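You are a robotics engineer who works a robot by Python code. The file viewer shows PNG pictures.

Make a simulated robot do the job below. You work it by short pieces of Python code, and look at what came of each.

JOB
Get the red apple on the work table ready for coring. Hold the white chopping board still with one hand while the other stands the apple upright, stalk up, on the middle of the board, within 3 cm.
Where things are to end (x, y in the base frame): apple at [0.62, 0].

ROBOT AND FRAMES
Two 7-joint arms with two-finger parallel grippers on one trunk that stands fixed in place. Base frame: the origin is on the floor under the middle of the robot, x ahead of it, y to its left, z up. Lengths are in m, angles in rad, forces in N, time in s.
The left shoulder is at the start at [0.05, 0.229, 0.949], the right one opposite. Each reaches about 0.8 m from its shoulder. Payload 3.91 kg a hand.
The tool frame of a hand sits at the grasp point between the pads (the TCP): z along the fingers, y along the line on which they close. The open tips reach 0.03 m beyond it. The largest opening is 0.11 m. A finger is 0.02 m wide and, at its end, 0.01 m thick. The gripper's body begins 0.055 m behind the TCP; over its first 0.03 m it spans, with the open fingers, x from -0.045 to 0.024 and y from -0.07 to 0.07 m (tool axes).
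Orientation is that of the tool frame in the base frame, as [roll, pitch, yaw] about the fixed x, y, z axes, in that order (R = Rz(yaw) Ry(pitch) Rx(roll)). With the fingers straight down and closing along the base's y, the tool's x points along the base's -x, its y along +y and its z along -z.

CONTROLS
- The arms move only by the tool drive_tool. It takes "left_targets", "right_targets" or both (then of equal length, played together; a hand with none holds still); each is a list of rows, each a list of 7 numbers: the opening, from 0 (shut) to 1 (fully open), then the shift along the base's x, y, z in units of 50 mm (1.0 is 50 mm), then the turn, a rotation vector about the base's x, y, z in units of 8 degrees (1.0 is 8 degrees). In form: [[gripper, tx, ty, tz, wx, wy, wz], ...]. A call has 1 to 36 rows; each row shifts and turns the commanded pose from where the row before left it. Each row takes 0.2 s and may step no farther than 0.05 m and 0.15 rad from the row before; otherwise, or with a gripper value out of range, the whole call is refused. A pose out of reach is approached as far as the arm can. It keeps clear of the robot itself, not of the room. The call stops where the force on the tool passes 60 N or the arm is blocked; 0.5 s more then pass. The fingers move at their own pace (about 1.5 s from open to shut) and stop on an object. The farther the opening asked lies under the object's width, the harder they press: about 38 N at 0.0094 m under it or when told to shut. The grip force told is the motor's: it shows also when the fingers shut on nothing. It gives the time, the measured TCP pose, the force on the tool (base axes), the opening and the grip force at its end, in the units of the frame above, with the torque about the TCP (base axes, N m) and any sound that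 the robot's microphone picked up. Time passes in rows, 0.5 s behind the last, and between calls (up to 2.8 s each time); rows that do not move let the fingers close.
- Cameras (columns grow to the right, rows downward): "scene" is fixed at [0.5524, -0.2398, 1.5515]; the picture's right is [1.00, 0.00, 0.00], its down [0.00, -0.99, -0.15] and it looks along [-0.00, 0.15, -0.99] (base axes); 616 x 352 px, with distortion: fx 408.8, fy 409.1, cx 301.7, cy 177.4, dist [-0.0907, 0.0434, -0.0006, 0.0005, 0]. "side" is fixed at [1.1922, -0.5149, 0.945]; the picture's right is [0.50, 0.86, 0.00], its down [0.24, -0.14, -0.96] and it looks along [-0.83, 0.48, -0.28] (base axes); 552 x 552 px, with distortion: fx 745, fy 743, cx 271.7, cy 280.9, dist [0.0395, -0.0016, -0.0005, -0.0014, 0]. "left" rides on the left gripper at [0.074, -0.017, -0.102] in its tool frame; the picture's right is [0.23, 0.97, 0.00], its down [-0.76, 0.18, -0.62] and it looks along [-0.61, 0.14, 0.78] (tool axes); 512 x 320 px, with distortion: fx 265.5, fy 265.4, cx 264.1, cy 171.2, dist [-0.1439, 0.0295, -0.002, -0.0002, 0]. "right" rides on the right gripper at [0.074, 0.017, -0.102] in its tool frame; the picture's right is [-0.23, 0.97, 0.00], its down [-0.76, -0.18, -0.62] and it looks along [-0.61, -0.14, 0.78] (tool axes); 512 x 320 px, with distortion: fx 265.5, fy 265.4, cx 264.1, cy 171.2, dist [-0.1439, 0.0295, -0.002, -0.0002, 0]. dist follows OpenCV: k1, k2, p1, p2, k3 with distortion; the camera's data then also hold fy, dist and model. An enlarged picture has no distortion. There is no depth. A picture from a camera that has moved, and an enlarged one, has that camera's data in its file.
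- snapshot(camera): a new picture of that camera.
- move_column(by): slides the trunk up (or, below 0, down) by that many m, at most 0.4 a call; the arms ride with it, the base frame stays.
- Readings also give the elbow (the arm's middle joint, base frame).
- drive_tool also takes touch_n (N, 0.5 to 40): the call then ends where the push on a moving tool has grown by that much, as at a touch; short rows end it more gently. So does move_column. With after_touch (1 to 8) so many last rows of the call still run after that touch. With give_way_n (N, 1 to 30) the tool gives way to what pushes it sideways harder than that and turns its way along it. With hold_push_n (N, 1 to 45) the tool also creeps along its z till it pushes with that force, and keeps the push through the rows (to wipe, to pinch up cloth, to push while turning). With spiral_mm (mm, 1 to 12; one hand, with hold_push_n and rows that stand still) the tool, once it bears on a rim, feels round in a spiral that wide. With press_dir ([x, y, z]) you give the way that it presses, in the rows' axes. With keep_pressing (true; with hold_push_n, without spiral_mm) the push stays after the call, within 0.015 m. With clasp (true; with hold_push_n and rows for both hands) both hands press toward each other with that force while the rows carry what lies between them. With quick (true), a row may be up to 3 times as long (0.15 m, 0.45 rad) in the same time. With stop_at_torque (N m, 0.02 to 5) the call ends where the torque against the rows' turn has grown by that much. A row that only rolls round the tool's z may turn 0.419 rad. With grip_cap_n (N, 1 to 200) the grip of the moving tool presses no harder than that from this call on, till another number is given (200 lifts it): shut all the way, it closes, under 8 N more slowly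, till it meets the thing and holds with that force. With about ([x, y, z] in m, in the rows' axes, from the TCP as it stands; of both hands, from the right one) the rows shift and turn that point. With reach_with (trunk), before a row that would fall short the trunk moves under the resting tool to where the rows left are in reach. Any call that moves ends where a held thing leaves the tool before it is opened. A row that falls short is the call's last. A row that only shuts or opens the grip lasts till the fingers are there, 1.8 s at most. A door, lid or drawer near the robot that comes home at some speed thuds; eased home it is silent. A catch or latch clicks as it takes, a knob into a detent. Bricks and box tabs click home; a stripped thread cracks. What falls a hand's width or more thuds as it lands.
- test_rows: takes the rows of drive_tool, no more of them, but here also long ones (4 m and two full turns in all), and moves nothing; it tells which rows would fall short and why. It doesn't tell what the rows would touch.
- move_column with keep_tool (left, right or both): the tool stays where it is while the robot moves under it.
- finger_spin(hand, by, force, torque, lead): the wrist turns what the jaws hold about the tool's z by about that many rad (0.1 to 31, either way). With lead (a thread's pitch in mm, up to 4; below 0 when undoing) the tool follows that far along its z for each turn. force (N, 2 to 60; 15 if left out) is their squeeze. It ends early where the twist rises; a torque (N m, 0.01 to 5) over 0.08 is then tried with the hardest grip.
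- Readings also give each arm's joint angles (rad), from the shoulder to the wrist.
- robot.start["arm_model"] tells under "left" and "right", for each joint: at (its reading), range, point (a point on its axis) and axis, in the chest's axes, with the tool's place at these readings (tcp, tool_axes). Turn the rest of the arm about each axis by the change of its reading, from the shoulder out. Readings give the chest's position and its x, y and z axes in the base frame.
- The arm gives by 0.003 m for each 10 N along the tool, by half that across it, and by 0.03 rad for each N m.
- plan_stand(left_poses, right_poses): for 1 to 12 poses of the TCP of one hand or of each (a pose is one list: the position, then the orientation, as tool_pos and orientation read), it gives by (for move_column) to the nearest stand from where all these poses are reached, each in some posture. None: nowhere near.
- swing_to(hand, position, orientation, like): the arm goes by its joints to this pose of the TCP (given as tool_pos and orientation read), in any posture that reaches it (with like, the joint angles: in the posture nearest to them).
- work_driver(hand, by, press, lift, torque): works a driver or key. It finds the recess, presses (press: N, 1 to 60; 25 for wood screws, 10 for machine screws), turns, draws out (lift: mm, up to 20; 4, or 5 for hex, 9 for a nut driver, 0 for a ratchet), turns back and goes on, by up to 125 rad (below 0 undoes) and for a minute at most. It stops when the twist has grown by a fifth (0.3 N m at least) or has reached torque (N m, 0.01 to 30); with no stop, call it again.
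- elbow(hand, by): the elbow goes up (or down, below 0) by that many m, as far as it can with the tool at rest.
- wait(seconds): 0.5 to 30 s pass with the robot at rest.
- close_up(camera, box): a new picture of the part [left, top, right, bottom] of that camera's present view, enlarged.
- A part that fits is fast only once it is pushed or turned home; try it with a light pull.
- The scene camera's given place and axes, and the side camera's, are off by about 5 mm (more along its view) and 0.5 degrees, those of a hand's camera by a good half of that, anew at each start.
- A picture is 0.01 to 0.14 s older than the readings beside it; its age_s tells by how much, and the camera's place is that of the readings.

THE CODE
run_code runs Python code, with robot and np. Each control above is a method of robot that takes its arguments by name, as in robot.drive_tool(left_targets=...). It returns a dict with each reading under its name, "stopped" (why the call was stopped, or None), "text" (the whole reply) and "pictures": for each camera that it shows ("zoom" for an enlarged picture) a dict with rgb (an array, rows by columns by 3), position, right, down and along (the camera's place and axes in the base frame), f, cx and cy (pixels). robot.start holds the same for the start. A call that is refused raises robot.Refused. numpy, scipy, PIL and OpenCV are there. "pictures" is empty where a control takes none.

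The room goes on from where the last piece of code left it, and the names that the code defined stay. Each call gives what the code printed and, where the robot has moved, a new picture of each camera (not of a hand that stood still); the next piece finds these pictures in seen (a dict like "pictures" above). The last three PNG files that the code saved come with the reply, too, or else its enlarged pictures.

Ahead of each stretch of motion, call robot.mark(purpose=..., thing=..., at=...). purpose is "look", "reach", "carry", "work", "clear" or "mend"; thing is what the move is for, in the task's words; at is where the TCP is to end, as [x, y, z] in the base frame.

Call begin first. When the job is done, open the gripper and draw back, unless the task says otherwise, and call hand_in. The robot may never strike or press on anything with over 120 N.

Request:
begin()

```text
The code runs in /workdir/runs/start0.
time: 0.0
left_tool_pos: [0.527, 0.1604, 0.9252]
left_orientation: [-3.141, -0.001, 3.14]
left_wrist_force: [0.2, 0.5, -0.2]
left_ft_torque: [-0.01, -0.02, 0.01]
left_finger_gap: 0.11
left_gripper_force: 0.2
left_joint angles: [1.684, 0.464, -1.192, 1.3, 1.555, -2.011, 0.85]
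left_elbow: [0.3345, 0.3524, 0.9884]
right_tool_pos: [0.3614, -0.292, 0.8276]
right_orientation: [-3.141, 0.0, 3.141]
right_wrist_force: [0.4, -0.2, -0.2]
right_ft_torque: [-0.03, 0.01, 0.01]
right_finger_gap: 0.11
right_gripper_force: 0.1
right_joint angles: [1.073, 1.114, -0.73, 2.15, 1.599, -2.011, 0.951]
right_elbow: [0.1862, -0.5008, 0.8913]
trunk travel left (down, up): [-0.169, 0.334]
chest position: [-0.0002, -0.0, 0.9488]
chest axes: [[1.0, -0.0002, 0.0], [0.0002, 1.0, 0.0], [0.0, 0.0, 1.0]]
at 0 s; pictures: scene, right, left, side
```

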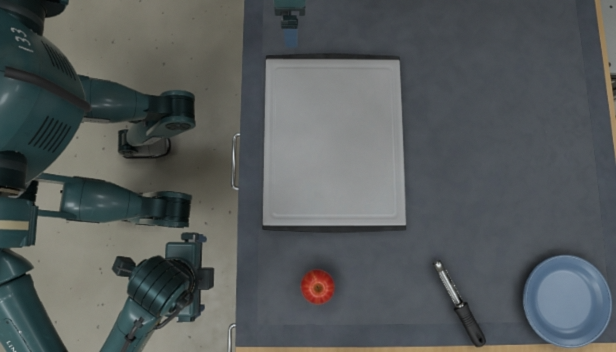

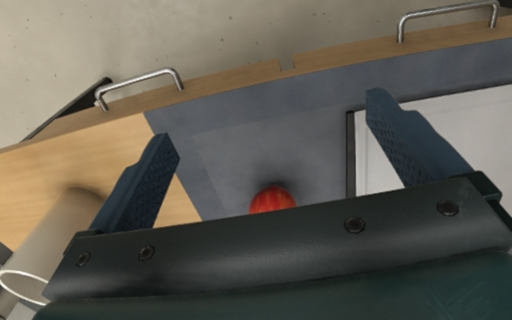

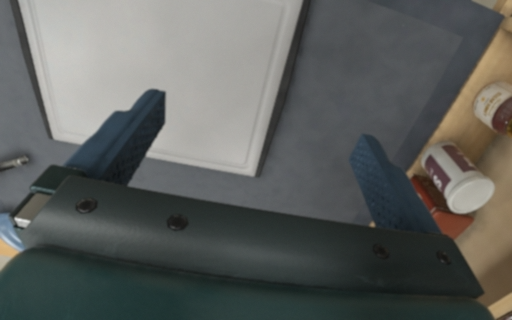

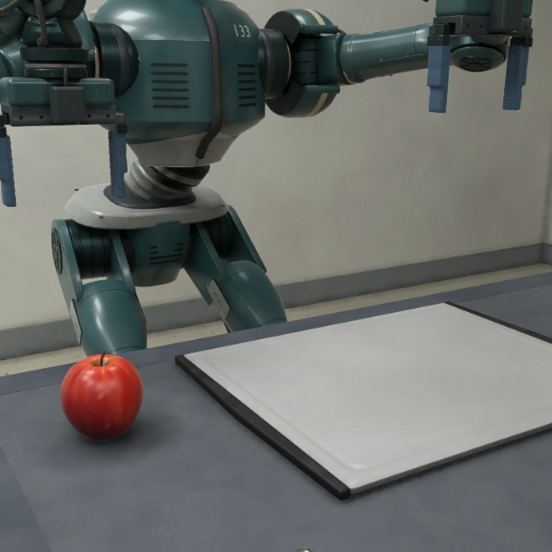

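```python
import cv2, json
from PIL import Image
print(robot.start.keys())
for k,v in robot.start['pictures'].items():
    print(k,{a:b for a,b in v.items() if a!='rgb'})
print(robot.start['arm_model'])
z1=robot.close_up(camera='scene',box=[288,256,348,316])
z2=robot.close_up(camera='side',box=[42,335,162,455])
z3=robot.close_up(camera='scene',box=[235,40,435,240])
for z in (z1,z2,z3):
    print(z['text']); print({a:b for a,b in z['pictures']['zoom'].items() if a!='rgb'}, z['pictures']['zoom']['rgb'].shape)
```

```text
dict_keys(['stopped', 'text', 'time', 'left_tool_pos', 'left_orientation', 'left_wrist_force', 'left_ft_torque', 'left_finger_gap', 'left_gripper_force', 'left_joint angles', 'left_elbow', 'right_tool_pos', 'right_orientation', 'right_wrist_force', 'right_ft_torque', 'right_finger_gap', 'right_gripper_force', 'right_joint angles', 'right_elbow', 'trunk travel left (down, up)', 'chest position', 'chest axes', 'pictures', 'arm_model'])
scene {'position': array([ 0.5524, -0.2398,  1.5515]), 'right': array([1.    , 0.0042, 0.    ]), 'down': array([ 0.0042, -0.9879, -0.1549]), 'along': array([-7.000e-04,  1.549e-01, -9.879e-01]), 'f': 408.8, 'cx': 301.7, 'cy': 177.4, 'fy': 409.1, 'dist': array([-0.0907,  0.0434, -0.0006,  0.0005,  0.    ]), 'model': 'radial', 'age_s': 0.102}
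right {'position': array([ 0.2873, -0.274 ,  0.9304]), 'right': array([2.266e-01, 9.740e-01, 9.000e-04]), 'down': array([ 0.761 , -0.1776,  0.6239]), 'along': array([ 0.6079, -0.1407, -0.7815]), 'f': 265.5, 'cx': 264.1, 'cy': 171.2, 'fy': 265.4, 'dist': array([-0.1439,  0.0295, -0.002 , -0.0002,  0.    ]), 'model': 'radial', 'age_s': 0.115}
left {'position': array([0.4533, 0.1426, 1.0279]), 'right': array([-0.2269,  0.9739,  0.0013]), 'down': array([0.761 , 0.1765, 0.6242]), 'along': array([ 0.6077,  0.1427, -0.7812]), 'f': 265.5, 'cx': 264.1, 'cy': 171.2, 'fy': 265.4, 'dist': array([-0.1439,  0.0295, -0.002 , -0.0002,  0.    ]), 'model': 'radial', 'age_s': 0.112}
side {'position': array([ 1.1922, -0.5149,  0.945 ]), 'right': array([0.5046, 0.8634, 0.    ]), 'down': array([ 0.2429, -0.1419, -0.9596]), 'along': array([-0.8285,  0.4842, -0.2813]), 'f': 745.0, 'cx': 271.7, 'cy': 280.9, 'fy': 743.0, 'dist': array([ 0.0395, -0.0016, -0.0005, -0.0014,  0.    ]), 'model': 'radial', 'age_s': 0.115}
{'left': {'at': [1.68354, 0.46461, -1.19293, 1.29957, 1.55561, -2.0101, 0.85085], 'range': [[-1.15192, 2.96706], [-0.40143, 2.56563], [-2.56563, 2.56563], [0.03491, 2.51327], [-2.86234, 2.86234], [-2.00713, 2.00713], [-3.00197, 3.00197]], 'point': [[0.05, 0.1646, 0.0], [0.05, 0.229, 0.0], [0.1326, 0.2707, 0.0094], [0.3328, 0.3513, 0.0395], [0.4052, 0.299, 0.08], [0.5269, 0.1602, 0.1668], [0.5269, 0.1602, 0.1118]], 'axis': [[0.0, -1.0, 0.0], [-0.1126, 0.0, 0.9936], [-0.8883, -0.4481, -0.1006], [0.2689, -0.3299, -0.9049], [-0.5967, 0.6805, -0.4253], [-0.752, -0.6592, 0.0001], [0.0, 0.0002, 1.0]], 'slides': [False, False, False, False, False, False, False], 'tcp': [0.5269, 0.1602, -0.0232], 'tool_axes': [[-1.0, 0.0002, 0.0], [0.0002, 1.0, -0.0002], [0.0, -0.0002, -1.0]]}, 'right': {'at':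 [1.07303, 1.11352, -0.7292, 2.15025, 1.5989, -2.0101, 0.9512], 'range': [[-1.15192, 2.96706], [-0.40143, 2.56563], [-2.56563, 2.56563], [0.03491, 2.51327], [-2.86234, 2.86234], [-2.00713, 2.00713], [-3.00197, 3.00197]], 'point': [[0.05, -0.1646, 0.0], [0.05, -0.229, 0.0], [0.0861, -0.3124, -0.0196], [0.1879, -0.5013, -0.058], [0.2544, -0.4423, -0.0166], [0.3615, -0.2918, 0.07], [0.3615, -0.2918, 0.015]], 'axis': [[0.0, -1.0, 0.0], [-0.4774, 0.0, -0.8787], [0.388, -0.8972, -0.2108], [-0.2697, -0.3292, 0.9049], [0.525, 0.7375, 0.4248], [0.8145, -0.5801, 0.0006], [0.0002, -0.0007, -1.0]], 'slides': [False, False, False, False, False, False, False], 'tcp': [0.3616, -0.2919, -0.12], 'tool_axes': [[-1.0, -0.0006, -0.0002], [-0.0006, 1.0, -0.0007], [0.0002, -0.0007, -1.0]]}}
5.75 times; it has an f, cx and cy of its own
{'position': array([ 0.5524, -0.2398,  1.5515]), 'right': array([1.    , 0.0042, 0.    ]), 'down': array([ 0.0042, -0.9879, -0.1549]), 'along': array([-7.000e-04,  1.549e-01, -9.879e-01]), 'f': 2352.3, 'cx': 213.3, 'cy': -453.6, 'age_s': 0.102} (353, 616, 3)
4.60 times; it has an f, cx and cy of its own
{'position': array([ 1.1922, -0.5149,  0.945 ]), 'right': array([0.5046, 0.8634, 0.    ]), 'down': array([ 0.2429, -0.1419, -0.9596]), 'along': array([-0.8285,  0.4842, -0.2813]), 'f': 3426.6, 'cx': 1052.8, 'cy': -248.6, 'age_s': 0.115} (552, 552, 3)
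1.74 times; it has an f, cx and cy of its own
{'position': array([ 0.5524, -0.2398,  1.5515]), 'right': array([1.    , 0.0042, 0.    ]), 'down': array([ 0.0042, -0.9879, -0.1549]), 'along': array([-7.000e-04,  1.549e-01, -9.879e-01]), 'f': 710.6, 'cx': 248.7, 'cy': 242.8, 'age_s': 0.102} (353, 616, 3)
at 0 s; pictures: 002_zoom.png, 003_zoom.png, 004_zoom.png
```

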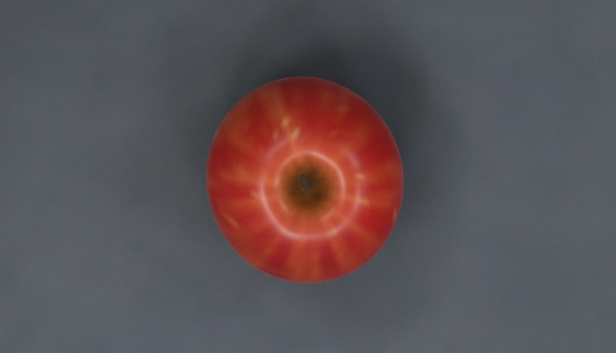

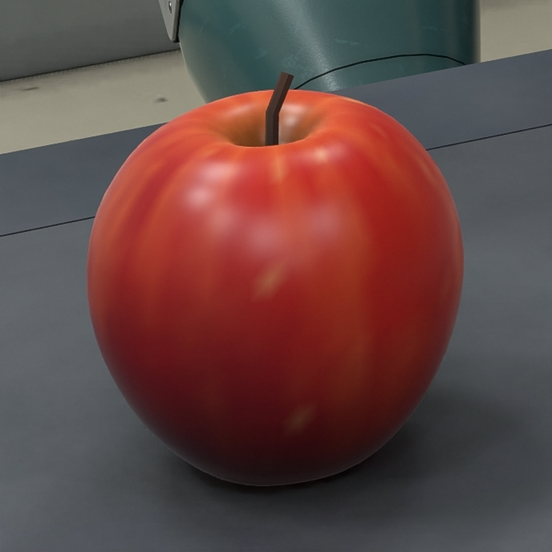

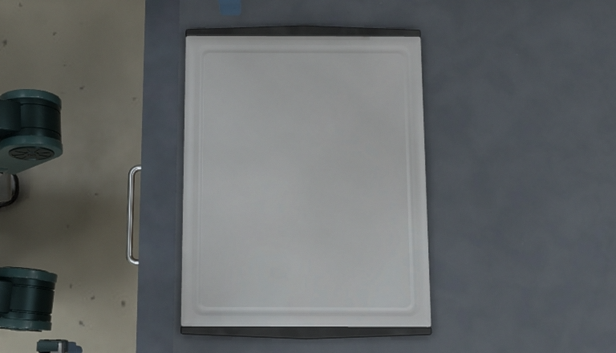

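```python
def ray(c,u,v):
    if 'dist' in c:
        K=np.array([[c['f'],0,c['cx']],[0,c.get('fy',c['f']),c['cy']],[0,0,1.]])
        x,y=cv2.undistortPointsIter(np.array([[[u,v]]],float),K,np.array(c['dist'],float),None,None,(3,100,1e-10))[0,0]
    else:
        x,y=(u-c['cx'])/c['f'],(v-c['cy'])/c['f']
    d=np.array(c['along'])+x*np.array(c['right'])+y*np.array(c['down'])
    return np.array(c['position']),d/np.linalg.norm(d)
def tri(*rs):
    A=sum(np.eye(3)-np.outer(d,d) for p,d in rs); b=sum((np.eye(3)-np.outer(d,d))@p for p,d in rs)
    X=np.linalg.solve(A,b); return X,[float(np.linalg.norm(np.cross(X-p,d))) for p,d in rs]
def onz(r,z):
    p,d=r; return p+d*(z-p[2])/d[2]
def proj(c,X):
    q=np.array(X)-c['position']; P=np.array([q@c['right'],q@c['down'],q@c['along']])
    K=np.array([[c['f'],0,c['cx']],[0,c.get('fy',c['f']),c['cy']],[0,0,1.]])
    return cv2.projectPoints(P[None],np.zeros(3),np.zeros(3),K,np.array(c.get('dist',np.zeros(5)),float))[0][0,0]
np.set_printoptions(precision=4,suppress=True)
Z1,Z2,Z3=[z['pictures']['zoom'] for z in (z1,z2,z3)]
P0=robot.start['pictures']
A,e=tri(ray(Z1,305,180),ray(Z2,275,283)); print('apple',A,e)
print('diam',196/Z1['f']*((A-Z1['position'])@Z1['along']), 376/Z2['f']*((A-Z2['position'])@Z2['along'])*0.975)
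print('stalk top',tri(ray(Z1,303,179),ray(Z2,287,74)))
print('cavity',tri(ray(Z1,307,187),ray(Z2,272,120)))
print('near right',tri(ray(Z3,181,326),ray(P0['side'],185,354.5),ray(P0['right'],354,112)))
print('far right',tri(ray(Z3,431,327),ray(P0['side'],351,488)))
print('near left',tri(ray(Z3,186,36),ray(P0['side'],444,303)))
print('far left',tri(ray(Z3,421,37),ray(P0['left'],255,176)))
print('far right',tri(ray(Z3,431,327),ray(P0['left'],53,139)))
z4=robot.close_up(camera='side',box=[290,430,400,520])
z5=robot.close_up(camera='side',box=[420,270,552,370])
z6=robot.close_up(camera='right',box=[220,90,400,220])
```

```text
apple [ 0.5865 -0.3365  0.6572] [0.00028913522556393135, 0.0002891352255637793]
diam 0.07236699917591065 0.07158770536319099
stalk top (array([ 0.5844, -0.3312,  0.6991]), [0.00019474775870567324, 0.00019474775870575813])
cavity (array([ 0.586 , -0.335 ,  0.6909]), [1.3786806436242113e-05, 1.3786806436275937e-05])
near right (array([ 0.4605, -0.2001,  0.6247]), [0.0055526977216172465, 0.0015866539209026113, 0.005748421129723024])
far right (array([ 0.7863, -0.2053,  0.6302]), [0.001392147992891332, 0.0013921479928914516])
near left (array([0.4622, 0.1926, 0.6241]), [0.0027338638183690804, 0.002733863818369131])
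far left (array([0.7931, 0.2024, 0.6108]), [0.0013233237192848048, 0.0013233237192849486])
far right (array([ 0.7886, -0.2045,  0.6191]), [0.0014758794545648552, 0.0014758794545646982])
at 0 s; pictures: 005_zoom.png, 006_zoom.png, 007_zoom.png
```

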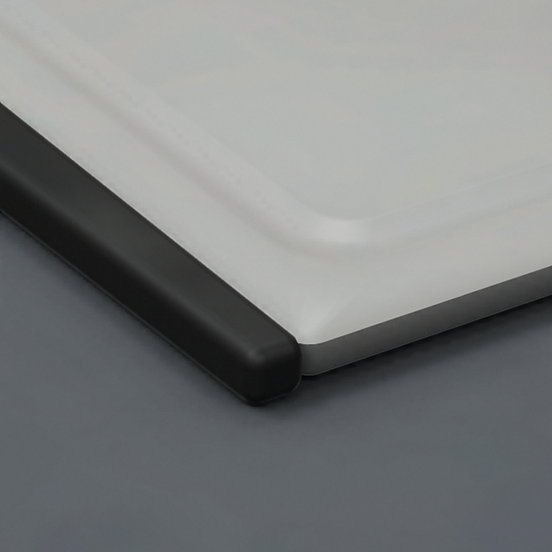

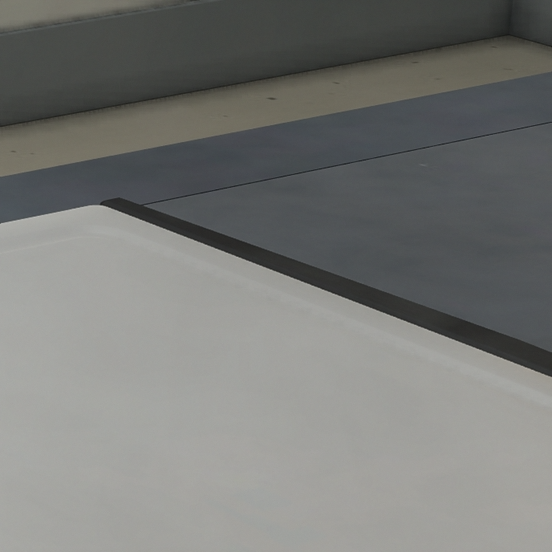

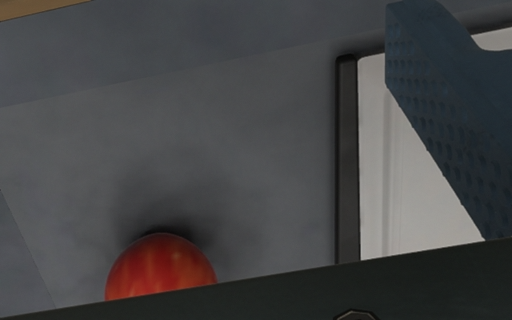

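```python
from scipy.spatial.transform import Rotation as Rot
S=robot.start
def Rm(o): return Rot.from_euler('xyz',o)
DOWN=Rot.from_matrix(np.diag([-1.,1,-1]))
def ease(n):
    t=np.linspace(0,1,n+1); return 3*t**2-2*t**3
def mkrows(pts,rots,grips):
    rows=[]
    for i in range(1,len(pts)):
        d=(pts[i]-pts[i-1])/0.05; w=(rots[i]*rots[i-1].inv()).as_rotvec()/np.radians(8)
        rows.append([float(grips[i]),*map(float,d),*map(float,w)])
    return rows
def line(p0,R0,p1,R1,g0,g1,n):
    s=ease(n); p0=np.array(p0);p1=np.array(p1); w=(R1*R0.inv()).as_rotvec()
    return mkrows([p0+(p1-p0)*k for k in s],[Rot.from_rotvec(w*k)*R0 for k in s],np.clip(g0+(g1-g0)*np.minimum(1,np.linspace(0,1.3,n+1)),0,1))
RL=Rot.from_euler('z',-60,degrees=True)*DOWN
Lrows=line(S['left_tool_pos'],Rm(S['left_orientation']),[0.53,0.145,0.685],RL,1,0,14)
Rrows=line(S['right_tool_pos'],Rm(S['right_orientation']),[0.5865,-0.3365,0.755],DOWN,1,1,14)
print(robot.test_rows(left_targets=Lrows,right_targets=Rrows)['text'])
extraR=[[1,0,0,0,0,0,0],[1,0,0,-1.9,0,0,0],[.6,0,0,1.2,0,0,0],[.6,0.67,6.73,0,0,0,0],[1,0,0,-1.0,0,0,0],[1,0,0,2,0,0,0]]
extraL=[[0,0,0,-0.6,0,0,0]]+[[0]*7]*5
print(robot.test_rows(left_targets=Lrows+extraL,right_targets=Rrows+extraR)['text'])
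zs=[]
for cam,box,h in (('side',[415,20,545,130],'left'),('side',[0,100,140,230],'right'),('scene',[255,0,325,60],'left')):
    c=robot.close_up(camera=cam,box=box)['pictures']['zoom']; im=np.ascontiguousarray(c['rgb']).copy()
    R=Rm(S[h+'_orientation']);p=np.array(S[h+'_tool_pos'])
    for sy in(-1,1):
        for y in (0.055,0.065):
            for x in (-.01,.01):
                u=proj(c,p+R.apply([x,sy*y,0.03])); cv2.circle(im,(int(round(u[0])),int(round(u[1]))),2,(255,255,0),-1)
    Image.fromarray(im).save(f'chk_{cam}_{h}.png'); zs.append(c)
```

```text
every row is in reach
right hand would fall short: row 18, 19, 20 (row 18: joint 4 at its end (1 is at the shoulder); short by 0.008 m and 0.0 rad; no clear posture reaches the last pose from here; it does with the tool turned by [0.367, -0.367, 0.0] rad about the base axes; with reach_with the robot looks for a place from which the rows are in reach)
at 0 s; pictures: scene, side, chk_side_left.png, chk_side_right.png, chk_scene_left.png
```

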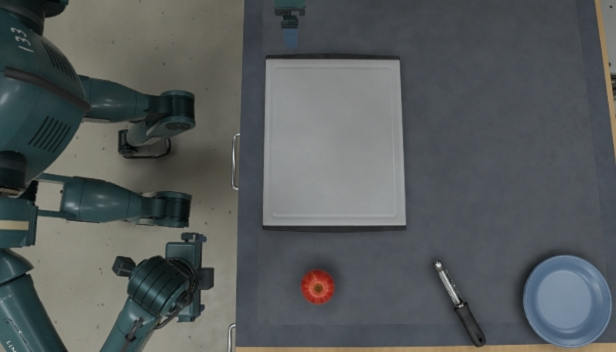

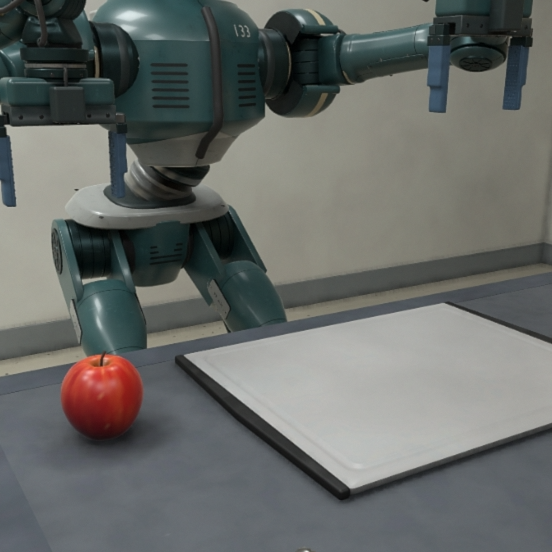

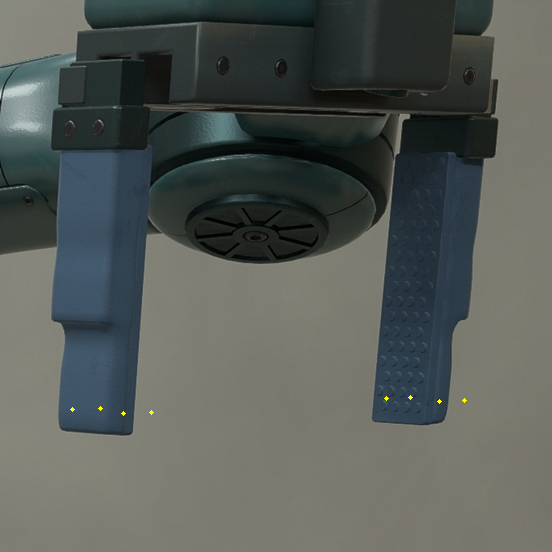

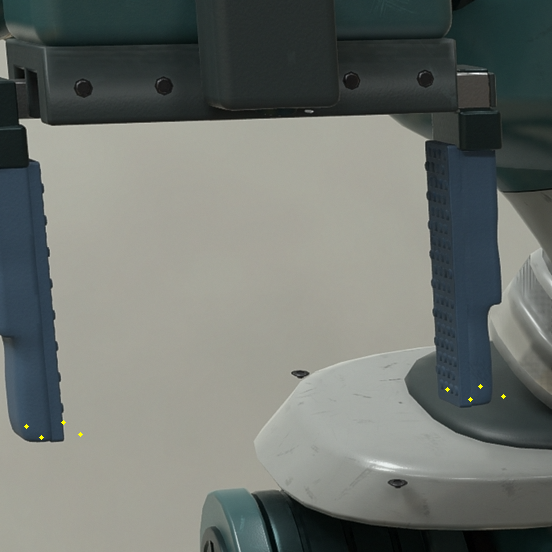

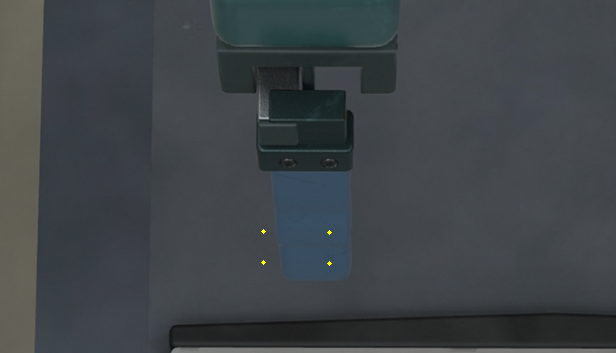

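```python
A0=np.array([0.580,-0.331,0.662])
for yaw,t in ((15,25),(15,20),(0,25)):
    RR=Rot.from_euler('z',yaw,degrees=True)*Rot.from_euler('y',-t,degrees=True)*DOWN
    zt=RR.apply([0,0,1]); pre=A0-0.095*zt
    Lrows=line(S['left_tool_pos'],Rm(S['left_orientation']),[0.535,0.15,0.685],RL,1,0,14)
    Rrows=line(S['right_tool_pos'],Rm(S['right_orientation']),pre,RR,1,1,14)
    G=np.array([0.62,0,0.672])
    pts=[pre,pre,A0,A0+[0,0,.06],G+[0,0,.05],G,G-0.12*zt]
    extraR=mkrows(pts,[RR]*7,[1]*7)
    print(yaw,t,zt,pre,robot.test_rows(left_targets=Lrows+extraL,right_targets=Rrows+extraR)['text'])
```

```text
15 25 [ 0.4082  0.1094 -0.9063] [ 0.5412 -0.3414  0.7481] every row is in reach
15 20 [ 0.3304  0.0885 -0.9397] [ 0.5486 -0.3394  0.7513] every row is in reach
0 25 [ 0.4226  0.     -0.9063] [ 0.5399 -0.331   0.7481] every row is in reach
at 0 s; pictures: scene, side
```

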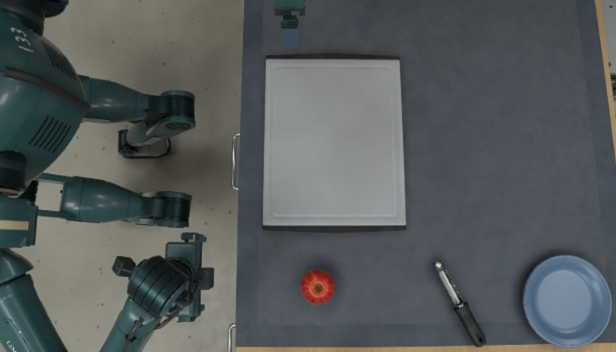

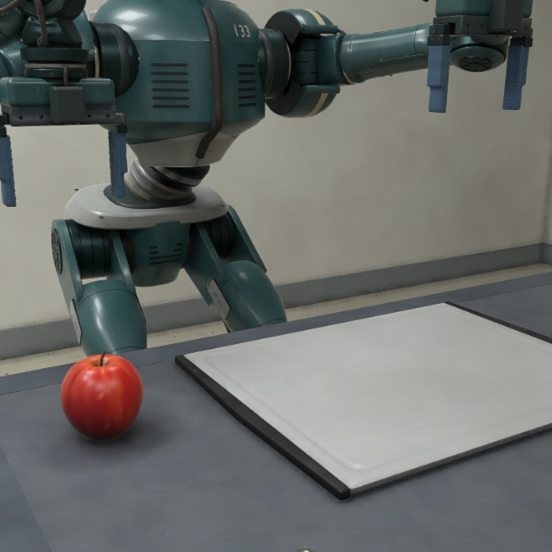

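```python
RR=Rot.from_euler('z',15,degrees=True)*Rot.from_euler('y',-25,degrees=True)*DOWN
zt=RR.apply([0,0,1]); pre=A0-0.09*zt
Lp=np.array([0.535,0.15,0.682])
Lrows=line(S['left_tool_pos'],Rm(S['left_orientation']),Lp,RL,1,0,14)
Rrows=line(S['right_tool_pos'],Rm(S['right_orientation']),pre,RR,1,1,14)
robot.mark(purpose='reach',thing='white chopping board (left hand) and red apple (right hand)',at=list(map(float,Lp)))
r=robot.drive_tool(left_targets=Lrows,right_targets=Rrows); print(r['text'])
```

```text
time: 3.3
left_tool_pos: [0.533, 0.1492, 0.6814]
left_orientation: [3.139, -0.002, 2.098]
left_wrist_force: [0.2, -0.1, 0.2]
left_ft_torque: [0.02, 0.01, -0.01]
left_finger_gap: 0.0
left_gripper_force: 28.1
left_joint angles: [1.401, 0.515, -1.552, 1.379, 1.435, -1.48, -0.175]
left_elbow: [0.3246, 0.3645, 0.9011]
right_tool_pos: [0.5445, -0.3413, 0.7443]
right_orientation: [-3.141, 0.439, -2.876]
right_wrist_force: [0.3, 0.3, 1.0]
right_ft_torque: [-0.04, 0.0, 0.0]
right_finger_gap: 0.11
right_gripper_force: 0.1
right_joint angles: [1.002, 1.049, -0.909, 1.674, 1.206, -1.325, 0.25]
right_elbow: [0.1991, -0.4919, 0.8699]
left joints allow a turn about the tool's z of: [2.793, -3.142]
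right joints allow a turn about the tool's z of: [2.793, -3.316]
trunk travel left (down, up): [-0.169, 0.334]
chest position: [-0.0002, -0.0, 0.9491]
chest axes: [[1.0, 0.0, 0.0], [0.0, 1.0, 0.0], [0.0, 0.0, 1.0]]
at 3 s; pictures: scene, right, left, side
```

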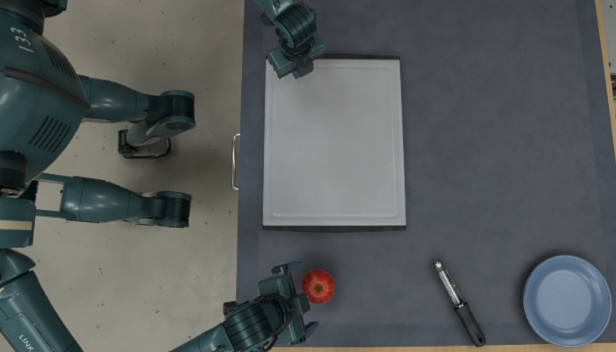

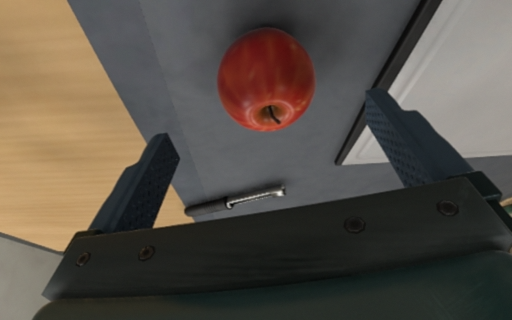

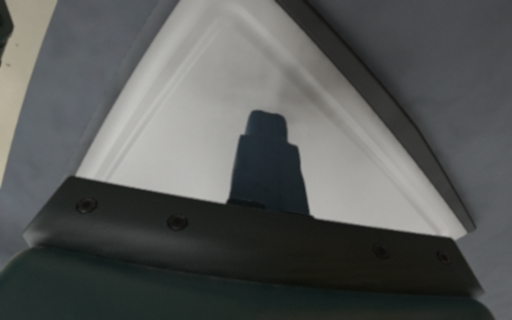

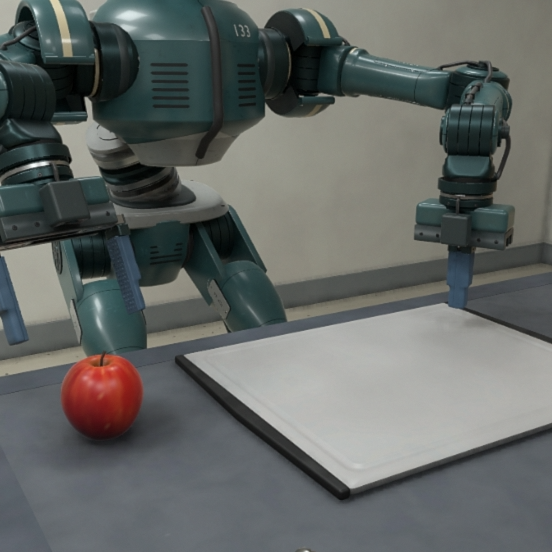

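```python
cR=seen['right']
def applefit(c):
    im=c['rgb'].astype(float); m=((im[...,0]>1.7*im[...,1])&(im[...,0]>1.7*im[...,2])&(im[...,0]>35)).astype(np.uint8)
    cs,_=cv2.findContours(m,cv2.RETR_EXTERNAL,cv2.CHAIN_APPROX_NONE); k=max(cs,key=cv2.contourArea); h=cv2.convexHull(k)[:,0]
    D=np.array([ray(c,*p)[1] for p in h]); n=np.linalg.lstsq(D,np.ones(len(D)),rcond=None)[0]
    return (np.array(c['position']),n/np.linalg.norm(n)),np.arccos(1/np.linalg.norm(n))
rr,ang=applefit(cR); print('by size',rr[0]+rr[1]*0.0365/np.sin(ang),'on z',onz(rr,0.66), tri(rr,ray(Z1,305,180)))
robot.mark(purpose='work',thing='white chopping board: hold it still',at=[0.535,0.15,0.658])
r=robot.drive_tool(left_targets=[[0,0,0,-0.07,0,0,0]]*11,touch_n=3); print(r['text'])
if r['stopped']:
    r=robot.drive_tool(left_targets=[[0]*7]*4,hold_push_n=10,keep_pressing=True); print(r['text'])
```

```text
by size [ 0.5794 -0.3292  0.6583] on z [ 0.5777 -0.3295  0.66  ] (array([ 0.5856, -0.3325,  0.6536]), [0.004306155656585306, 0.004306155656585254])
time: 5.5
left_tool_pos: [0.5332, 0.1487, 0.6588]
left_orientation: [3.139, -0.002, 2.098]
left_wrist_force: [0.2, 0.5, -0.8]
left_ft_torque: [-0.02, 0.01, 0.02]
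left_finger_gap: 0.0
left_gripper_force: 27.8
left_joint angles: [1.361, 0.503, -1.56, 1.353, 1.407, -1.443, -0.185]
left_elbow: [0.3283, 0.3592, 0.8923]
right_tool_pos: [0.5448, -0.3412, 0.7441]
right_orientation: [-3.14, 0.439, -2.878]
right_wrist_force: [-0.2, -0.9, 0.0]
right_ft_torque: [0.02, 0.0, 0.01]
right_finger_gap: 0.11
right_gripper_force: 0.0
right_joint angles: [1.002, 1.049, -0.909, 1.674, 1.204, -1.325, 0.25]
right_elbow: [0.1974, -0.4899, 0.8681]
left joints allow a turn about the tool's z of: [2.793, -3.142]
trunk travel left (down, up): [-0.169, 0.334]
chest position: [-0.0002, -0.0, 0.949]
chest axes: [[1.0, 0.0, 0.0], [0.0, 1.0, 0.0], [0.0, 0.0, 1.0]]
stopped in row 9 (left hand): the force on the tool changed by as much as was asked; the commanded pose now lies on the row's line, as far along as the tool got
time: 6.5
left_tool_pos: [0.5332, 0.1487, 0.6588]
left_orientation: [3.139, 0.0, 2.098]
left_wrist_force: [-3.6, 0.9, 11.8]
left_mean force: [-2.01, 1.11, 8.6]
left_still pressing with: 10
left_ft_torque: [0.07, 0.11, 0.04]
left_finger_gap: 0.0
left_gripper_force: 28.2
left_joint angles: [1.358, 0.503, -1.559, 1.349, 1.407, -1.443, -0.187]
left_elbow: [0.3283, 0.3592, 0.8923]
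right_tool_pos: [0.5443, -0.3413, 0.7445]
right_orientation: [-3.14, 0.439, -2.876]
right_wrist_force: [-0.6, -0.6, 0.6]
right_mean force: [-0.22, -0.18, -0.01]
right_ft_torque: [0.03, -0.01, 0.0]
right_finger_gap: 0.11
right_gripper_force: 0.0
right_joint angles: [1.002, 1.047, -0.909, 1.674, 1.204, -1.323, 0.25]
right_elbow: [0.1974, -0.4899, 0.8681]
left joints allow a turn about the tool's z of: [2.793, -3.142]
trunk travel left (down, up): [-0.169, 0.334]
chest position: [-0.0009, -0.0011, 0.9492]
chest axes: [[1.0, 0.0, 0.0012], [0.0, 1.0, 0.0002], [-0.0012, -0.0002, 1.0]]
at 7 s; pictures: scene, left, side
```

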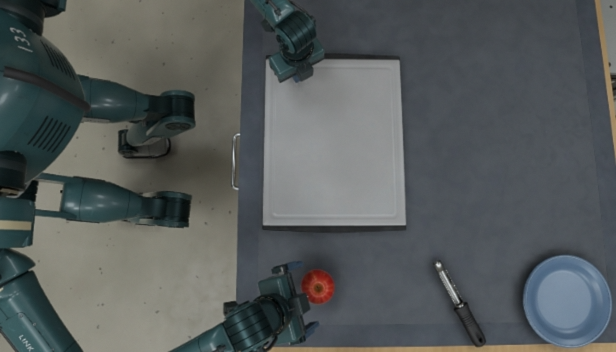

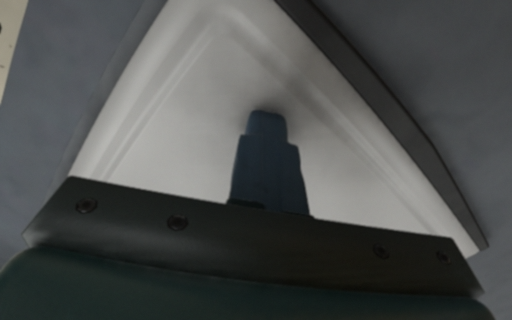

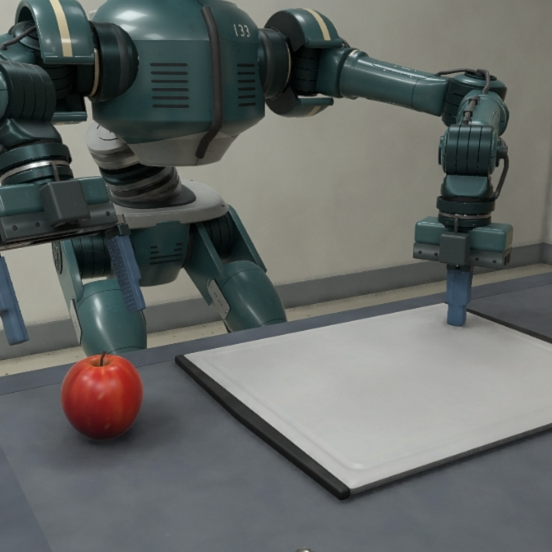

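```python
Ag=np.array([0.579,-0.3295,0.663])
robot.mark(purpose='reach',thing='red apple',at=list(map(float,Ag)))
rows=line(pre,RR,Ag,RR,1,1,7)+[[1,0,0,0,0,0,0],[0,0,0,0,0,0,0]]
r=robot.drive_tool(right_targets=rows,grip_cap_n=16); print(r['text'])
robot.close_up(camera='side',box=[10,290,200,480])
```

```text
time: 11.5
left_tool_pos: [0.5332, 0.1487, 0.6588]
left_orientation: [3.139, 0.0, 2.098]
left_wrist_force: [-1.4, 0.4, 7.3]
left_mean force: [-2.29, 1.21, 9.18]
left_still pressing with: 10
left_ft_torque: [0.03, 0.09, -0.05]
left_finger_gap: 0.0
left_gripper_force: 28.5
left_joint angles: [1.358, 0.503, -1.559, 1.349, 1.405, -1.443, -0.187]
left_elbow: [0.3283, 0.3592, 0.8923]
right_tool_pos: [0.5802, -0.3291, 0.6646]
right_orientation: [-3.141, 0.44, -2.876]
right_wrist_force: [-1.8, 0.6, 2.9]
right_mean force: [0.13, 0.01, 0.37]
right_ft_torque: [0.06, 0.06, 0.01]
right_finger_gap: 0.0709
right_gripper_force: 14.3
right_joint angles: [0.927, 0.894, -0.96, 1.457, 1.1, -1.169, 0.185]
right_elbow: [0.2231, -0.457, 0.8337]
right joints allow a turn about the tool's z of: [4.014, -3.142]
trunk travel left (down, up): [-0.169, 0.334]
chest position: [-0.0009, -0.001, 0.9491]
chest axes: [[1.0, 0.0, 0.0012], [0.0, 1.0, 0.0], [-0.0012, 0.0, 1.0]]
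at 12 s; pictures: scene, right, side, 024_zoom.png
```

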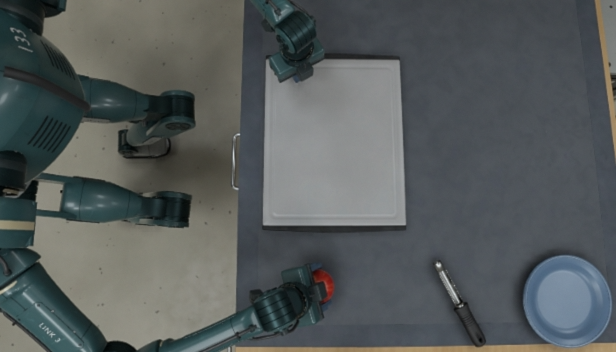

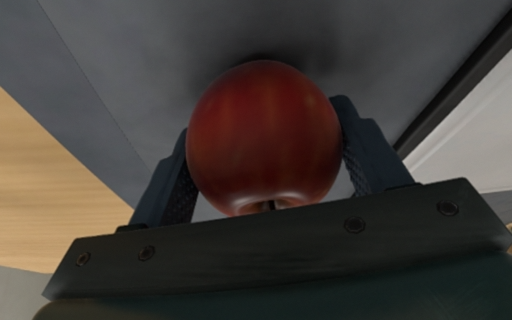

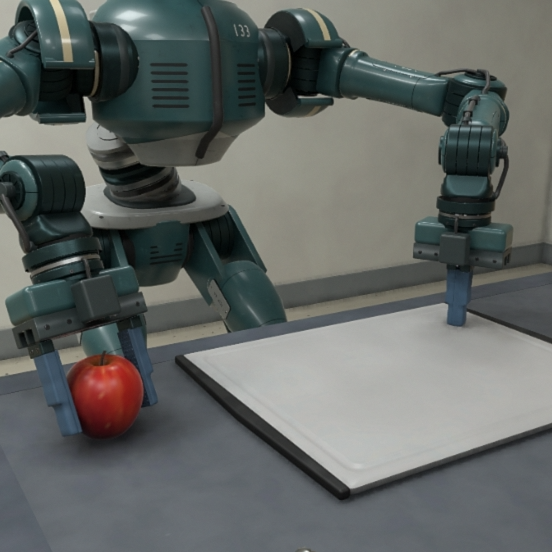

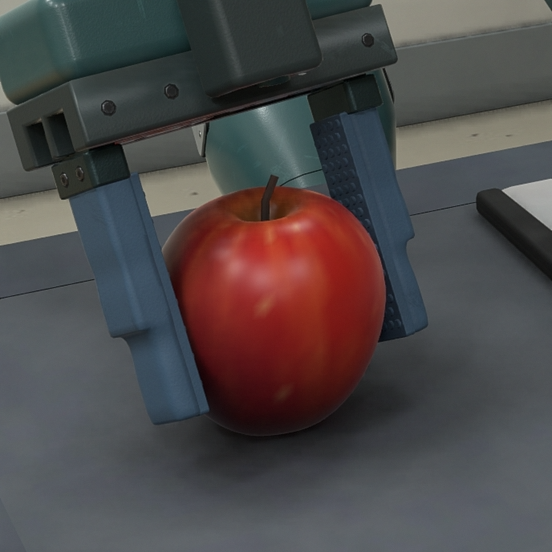

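```python
def bez(P,n):
    P=[np.array(p,float) for p in P]
    return [(1-s)**3*P[0]+3*(1-s)**2*s*P[1]+3*(1-s)*s*s*P[2]+s**3*P[3] for s in ease(n)]
G1=np.array([0.619,0.0,0.688]); n=17
pts=bez([Ag,Ag+[0,0,0.10],G1+[0,0,0.06],G1],n)
rows=mkrows(pts,[RR]*(n+1),[0]*(n+1))
print(max(np.linalg.norm(x[1:4]) for x in rows))
t=robot.test_rows(right_targets=rows)['text']; print(t)
if t.startswith('every'):
    robot.mark(purpose='carry',thing='red apple',at=[0.62,0.0,0.673])
    r=robot.drive_tool(right_targets=rows); print(r['text'])
    zc=robot.close_up(camera='side',box=[290,240,480,430])['pictures']['zoom']
```

```text
0.8754270663825353
every row is in reach
time: 13.7
left_tool_pos: [0.5333, 0.1487, 0.6588]
left_orientation: [3.139, 0.0, 2.098]
left_wrist_force: [-2.0, 0.8, 9.3]
left_still pressing with: 10
left_ft_torque: [0.03, 0.11, -0.04]
left_finger_gap: 0.0
left_gripper_force: 28.7
left_joint angles: [1.358, 0.503, -1.557, 1.349, 1.405, -1.443, -0.187]
left_elbow: [0.3283, 0.3592, 0.8923]
right_tool_pos: [0.5955, -0.1964, 0.7343]
right_orientation: [-3.14, 0.441, -2.876]
right_wrist_force: [0.3, 0.7, 0.7]
right_ft_torque: [0.03, 0.0, -0.01]
right_finger_gap: 0.0526
right_gripper_force: 0.0
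right_joint angles: [1.115, 0.637, -1.019, 1.52, 0.984, -1.412, 0.466]
right_elbow: [0.2885, -0.3991, 0.8442]
right joints allow a turn about the tool's z of: [3.491, -3.491]
trunk travel left (down, up): [-0.169, 0.334]
chest position: [-0.0007, -0.0011, 0.9492]
chest axes: [[1.0, 0.0001, 0.001], [-0.0001, 1.0, 0.0002], [-0.001, -0.0002, 1.0]]
stopped in row 8 (right hand): the held thing left the tool; the commanded pose is now the measured one
at 15 s; pictures: scene, right, side, 028_zoom.png
```

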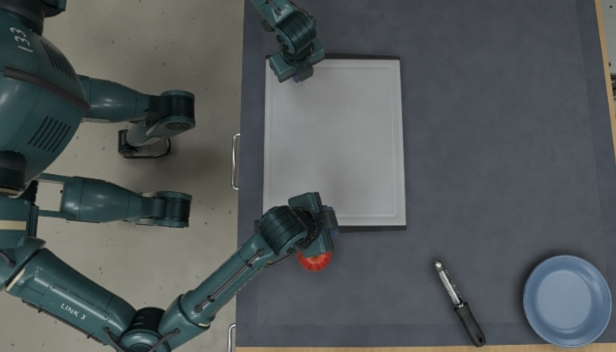

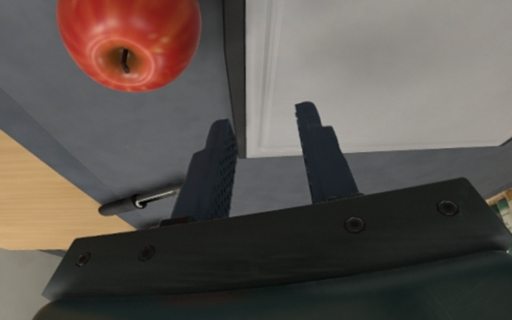

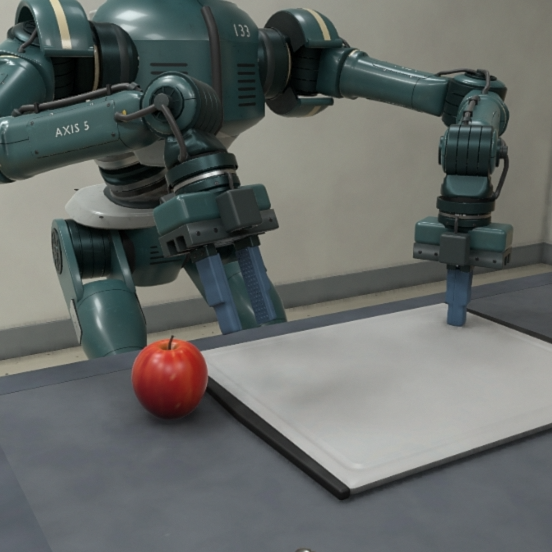

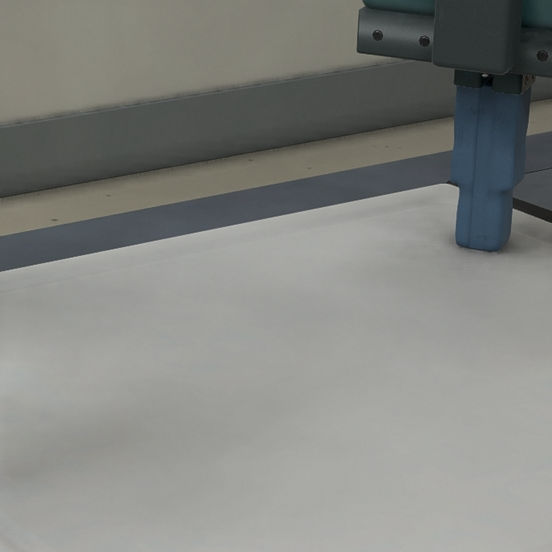

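```python
import os
print(sorted(os.listdir('.')))
rM=r
za=robot.close_up(camera='side',box=[110,318,230,438])['pictures']['zoom']
zb=robot.close_up(camera='scene',box=[285,220,345,280])['pictures']['zoom']
sn=robot.snapshot(camera='right'); cR2=sn['pictures']['right']; print(sn['text'])
zr=robot.close_up(camera='right',box=[150,80,380,225])['pictures']['zoom']
ra,aa=applefit(za); r0,a0=applefit(Z2); rs,as_=applefit(Z1)
print('side now',onz(ra,0.657),ra[0]+ra[1]*0.0375/np.sin(aa),'side before',onz(r0,0.657),r0[0]+r0[1]*0.0375/np.sin(a0))
print('cavity hand now',onz(ray(cR2,123,60),0.692),'before',onz(ray(cR,271,112),0.692))
```

```text
['.link', '.mark', '.new', '.shown', 'chk_scene_left.png', 'chk_side_left.png', 'chk_side_right.png', 'now.json', 'pics', 'printed.txt']
taken
side now [ 0.5762 -0.2668  0.657 ] [ 0.5557 -0.2585  0.6474] side before [ 0.5827 -0.3347  0.657 ] [ 0.5648 -0.3294  0.6485]
cavity hand now [ 0.5674 -0.2594  0.692 ] before [ 0.5741 -0.3294  0.692 ]
at 16 s; pictures: 030_zoom.png, 031_zoom.png, 033_zoom.png
```

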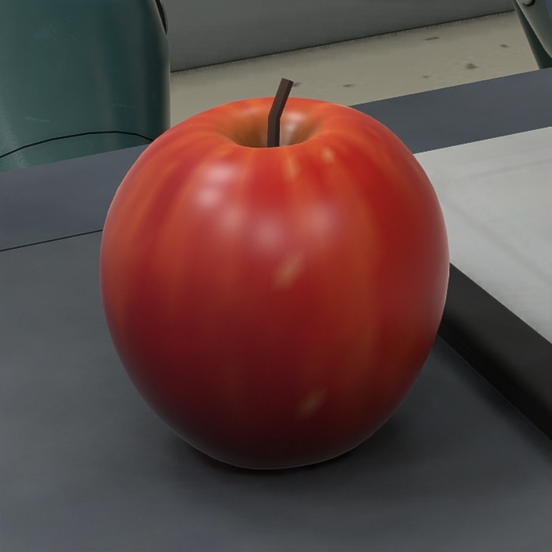

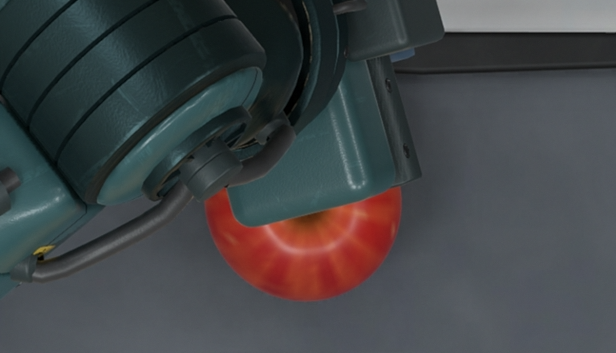

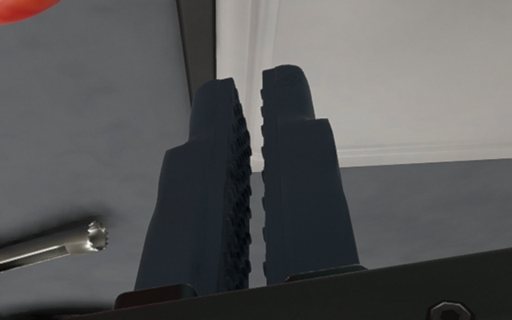

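```python
Rt=Rm(rM['right_orientation']); pt=np.array(rM['right_tool_pos'])
ct={k:cR2[k] for k in ('f','fy','cx','cy','dist')}
ct['position']=Rt.inv().apply(cR2['position']-pt)
for k in('right','down','along'): ct[k]=Rt.inv().apply(cR2[k])
print(ct)
out=[(268,60),(230,70),(200,100),(186,142),(194,180),(343,138),(333,103),(305,73),(335,178)]
D=np.array([ray(ct,*p)[1] for p in out]); n_=np.linalg.lstsq(D,np.ones(len(D)),rcond=None)[0]; a=np.arccos(1/np.linalg.norm(n_)); d=n_/np.linalg.norm(n_)
for rad in(0.0355,0.0365,0.0375): print(rad,'apple in tool',ct['position']+d*rad/np.sin(a))
for sy in(-1,1):
    print([proj(ct,[x,sy*0.0355,z]).round(0) for x in(.01,-.01) for z in (.03,0)])
    print('open',[proj(ct,[x,sy*0.055,.03]).round(0) for x in(.01,-.01)])
print('scene now',onz(ray(zb,303,199),0.659),'before',onz(ray(Z1,305,180),0.659))
print('board end',onz(ray(zb,420,73),0.628),onz(ray(Z3,306,339),0.628), 'hand cam',onz(ray(cR2,223,40),0.628))
Image.fromarray(cR2['rgb']).resize((1024,640)).save('r.png')
zf=robot.close_up(camera='side',box=[170,220,310,360])['pictures']['zoom']
im=np.ascontiguousarray(zf['rgb']).copy()
for x in(-.01,.01):
  for z in(0.03,0,-.03):
    for y in (0,):
        u=proj(zf,pt+Rt.apply([x,y,z])); cv2.circle(im,(int(u[0]),int(u[1])),2,(255,255,0),-1)
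Image.fromarray(im).save('f.png')
```

```text
{'f': 265.5, 'fy': 265.4, 'cx': 264.1, 'cy': 171.2, 'dist': array([-0.1439,  0.0295, -0.002 , -0.0002,  0.    ]), 'position': array([ 0.0735,  0.0181, -0.1023]), 'right': array([-0.2298,  0.9732,  0.0031]), 'down': array([-0.7594, -0.1774, -0.626 ]), 'along': array([-0.6087, -0.1461,  0.7798])}
0.0355 apple in tool [0.0087 0.0027 0.0016]
0.0365 apple in tool [0.0069 0.0023 0.0046]
0.0375 apple in tool [0.0051 0.0019 0.0075]
[array([199., 127.]), array([187., 158.]), array([211., 155.]), array([202., 188.])]
open [array([168., 134.]), array([182., 161.])]
[array([324., 101.]), array([336., 129.]), array([327., 132.]), array([339., 164.])]
open [array([360.,  94.]), array([361., 126.])]
scene now [ 0.5794 -0.2668  0.659 ] before [ 0.5866 -0.336   0.659 ]
board end [ 0.6254 -0.2198  0.628 ] [ 0.6261 -0.2201  0.628 ] hand cam [ 0.6064 -0.2149  0.628 ]
at 16 s; pictures: r.png, f.png
```

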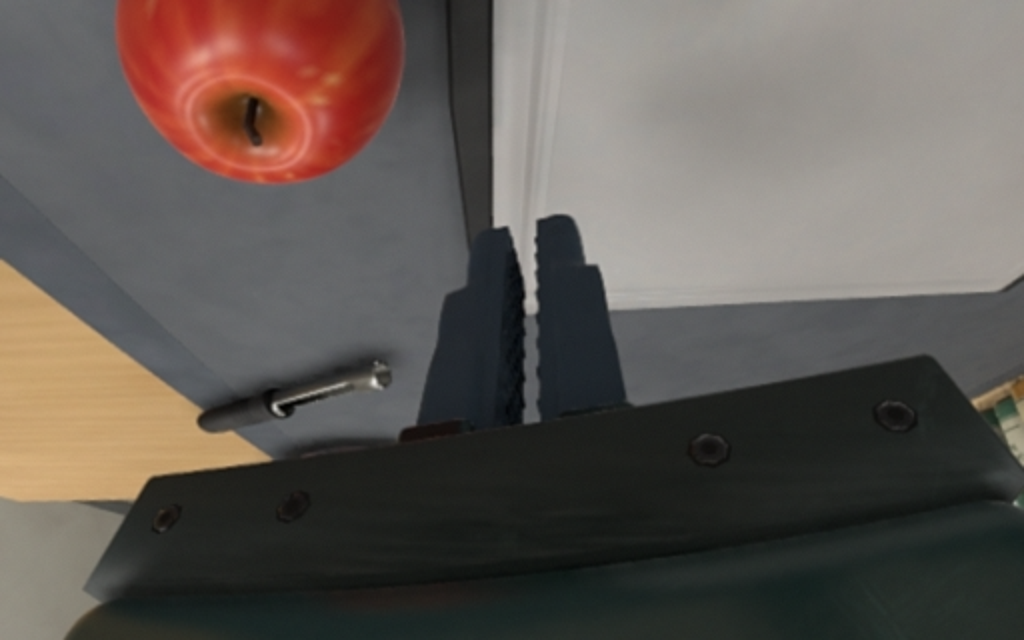

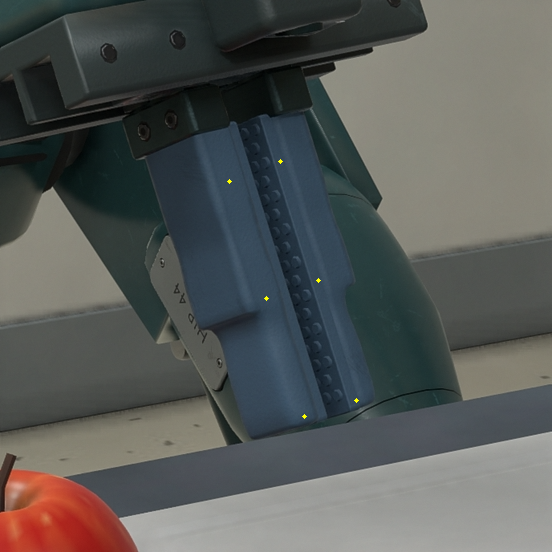

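```python
R2=Rot.from_euler('z',70,degrees=True)*Rot.from_euler('y',-20,degrees=True)*DOWN
z2_=R2.apply([0,0,1]); A2=np.array([0.570,-0.2612,0.660]); pre2=A2-0.10*z2_
n=17
s1=np.concatenate([ease(11),np.ones(n-11)]); s2=np.concatenate([np.zeros(n-8),ease(8)])
w=(R2*Rt.inv()).as_rotvec()
pts=[pt+(pre2-pt)*a+(A2-pre2)*b+np.array([0,0,0.006*np.sin(np.pi*a)]) for a,b in zip(s1,s2)]
rots=[Rot.from_rotvec(w*a)*Rt for a in s1]
rows=mkrows(pts,rots,[1]*(n+1))
G=np.array([0.62,0,0.669])
ex=mkrows([A2,A2+[0,0,.03],G+[0,0,.02],G,G-0.11*z2_],[R2]*5,[1]*5)
t=robot.test_rows(right_targets=rows+ex)['text']; print(t)
if t.startswith('every'):
    robot.mark(purpose='mend',thing='red apple: grasp it anew after it slipped',at=list(map(float,A2)))
    r=robot.drive_tool(right_targets=rows,grip_cap_n=200); print(r['text'])
    zc=robot.close_up(camera='side',box=[90,290,260,460])['pictures']['zoom']
```

```text
every row is in reach
time: 20.3
left_tool_pos: [0.5333, 0.1486, 0.6588]
left_orientation: [3.139, 0.0, 2.098]
left_wrist_force: [-2.4, 1.7, 9.9]
left_still pressing with: 10
left_ft_torque: [0.04, 0.07, 0.01]
left_finger_gap: 0.0
left_gripper_force: 28.4
left_joint angles: [1.356, 0.501, -1.557, 1.347, 1.403, -1.443, -0.187]
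left_elbow: [0.3283, 0.3592, 0.8923]
right_tool_pos: [0.5695, -0.2599, 0.6615]
right_orientation: [-3.138, 0.349, -1.919]
right_wrist_force: [-0.1, -0.2, -0.4]
right_ft_torque: [0.01, -0.01, -0.02]
right_finger_gap: 0.1101
right_gripper_force: 0.0
right_joint angles: [1.031, 0.726, -1.005, 1.253, 1.393, -1.377, -0.836]
right_elbow: [0.2645, -0.4226, 0.832]
right joints allow a turn about the tool's z of: [3.84, -2.094]
trunk travel left (down, up): [-0.169, 0.334]
chest position: [-0.0001, -0.0001, 0.9499]
chest axes: [[1.0, 0.0, 0.0009], [0.0, 1.0, 0.0001], [-0.0009, -0.0001, 1.0]]
at 20 s; pictures: scene, right, side, 037_zoom.png
```

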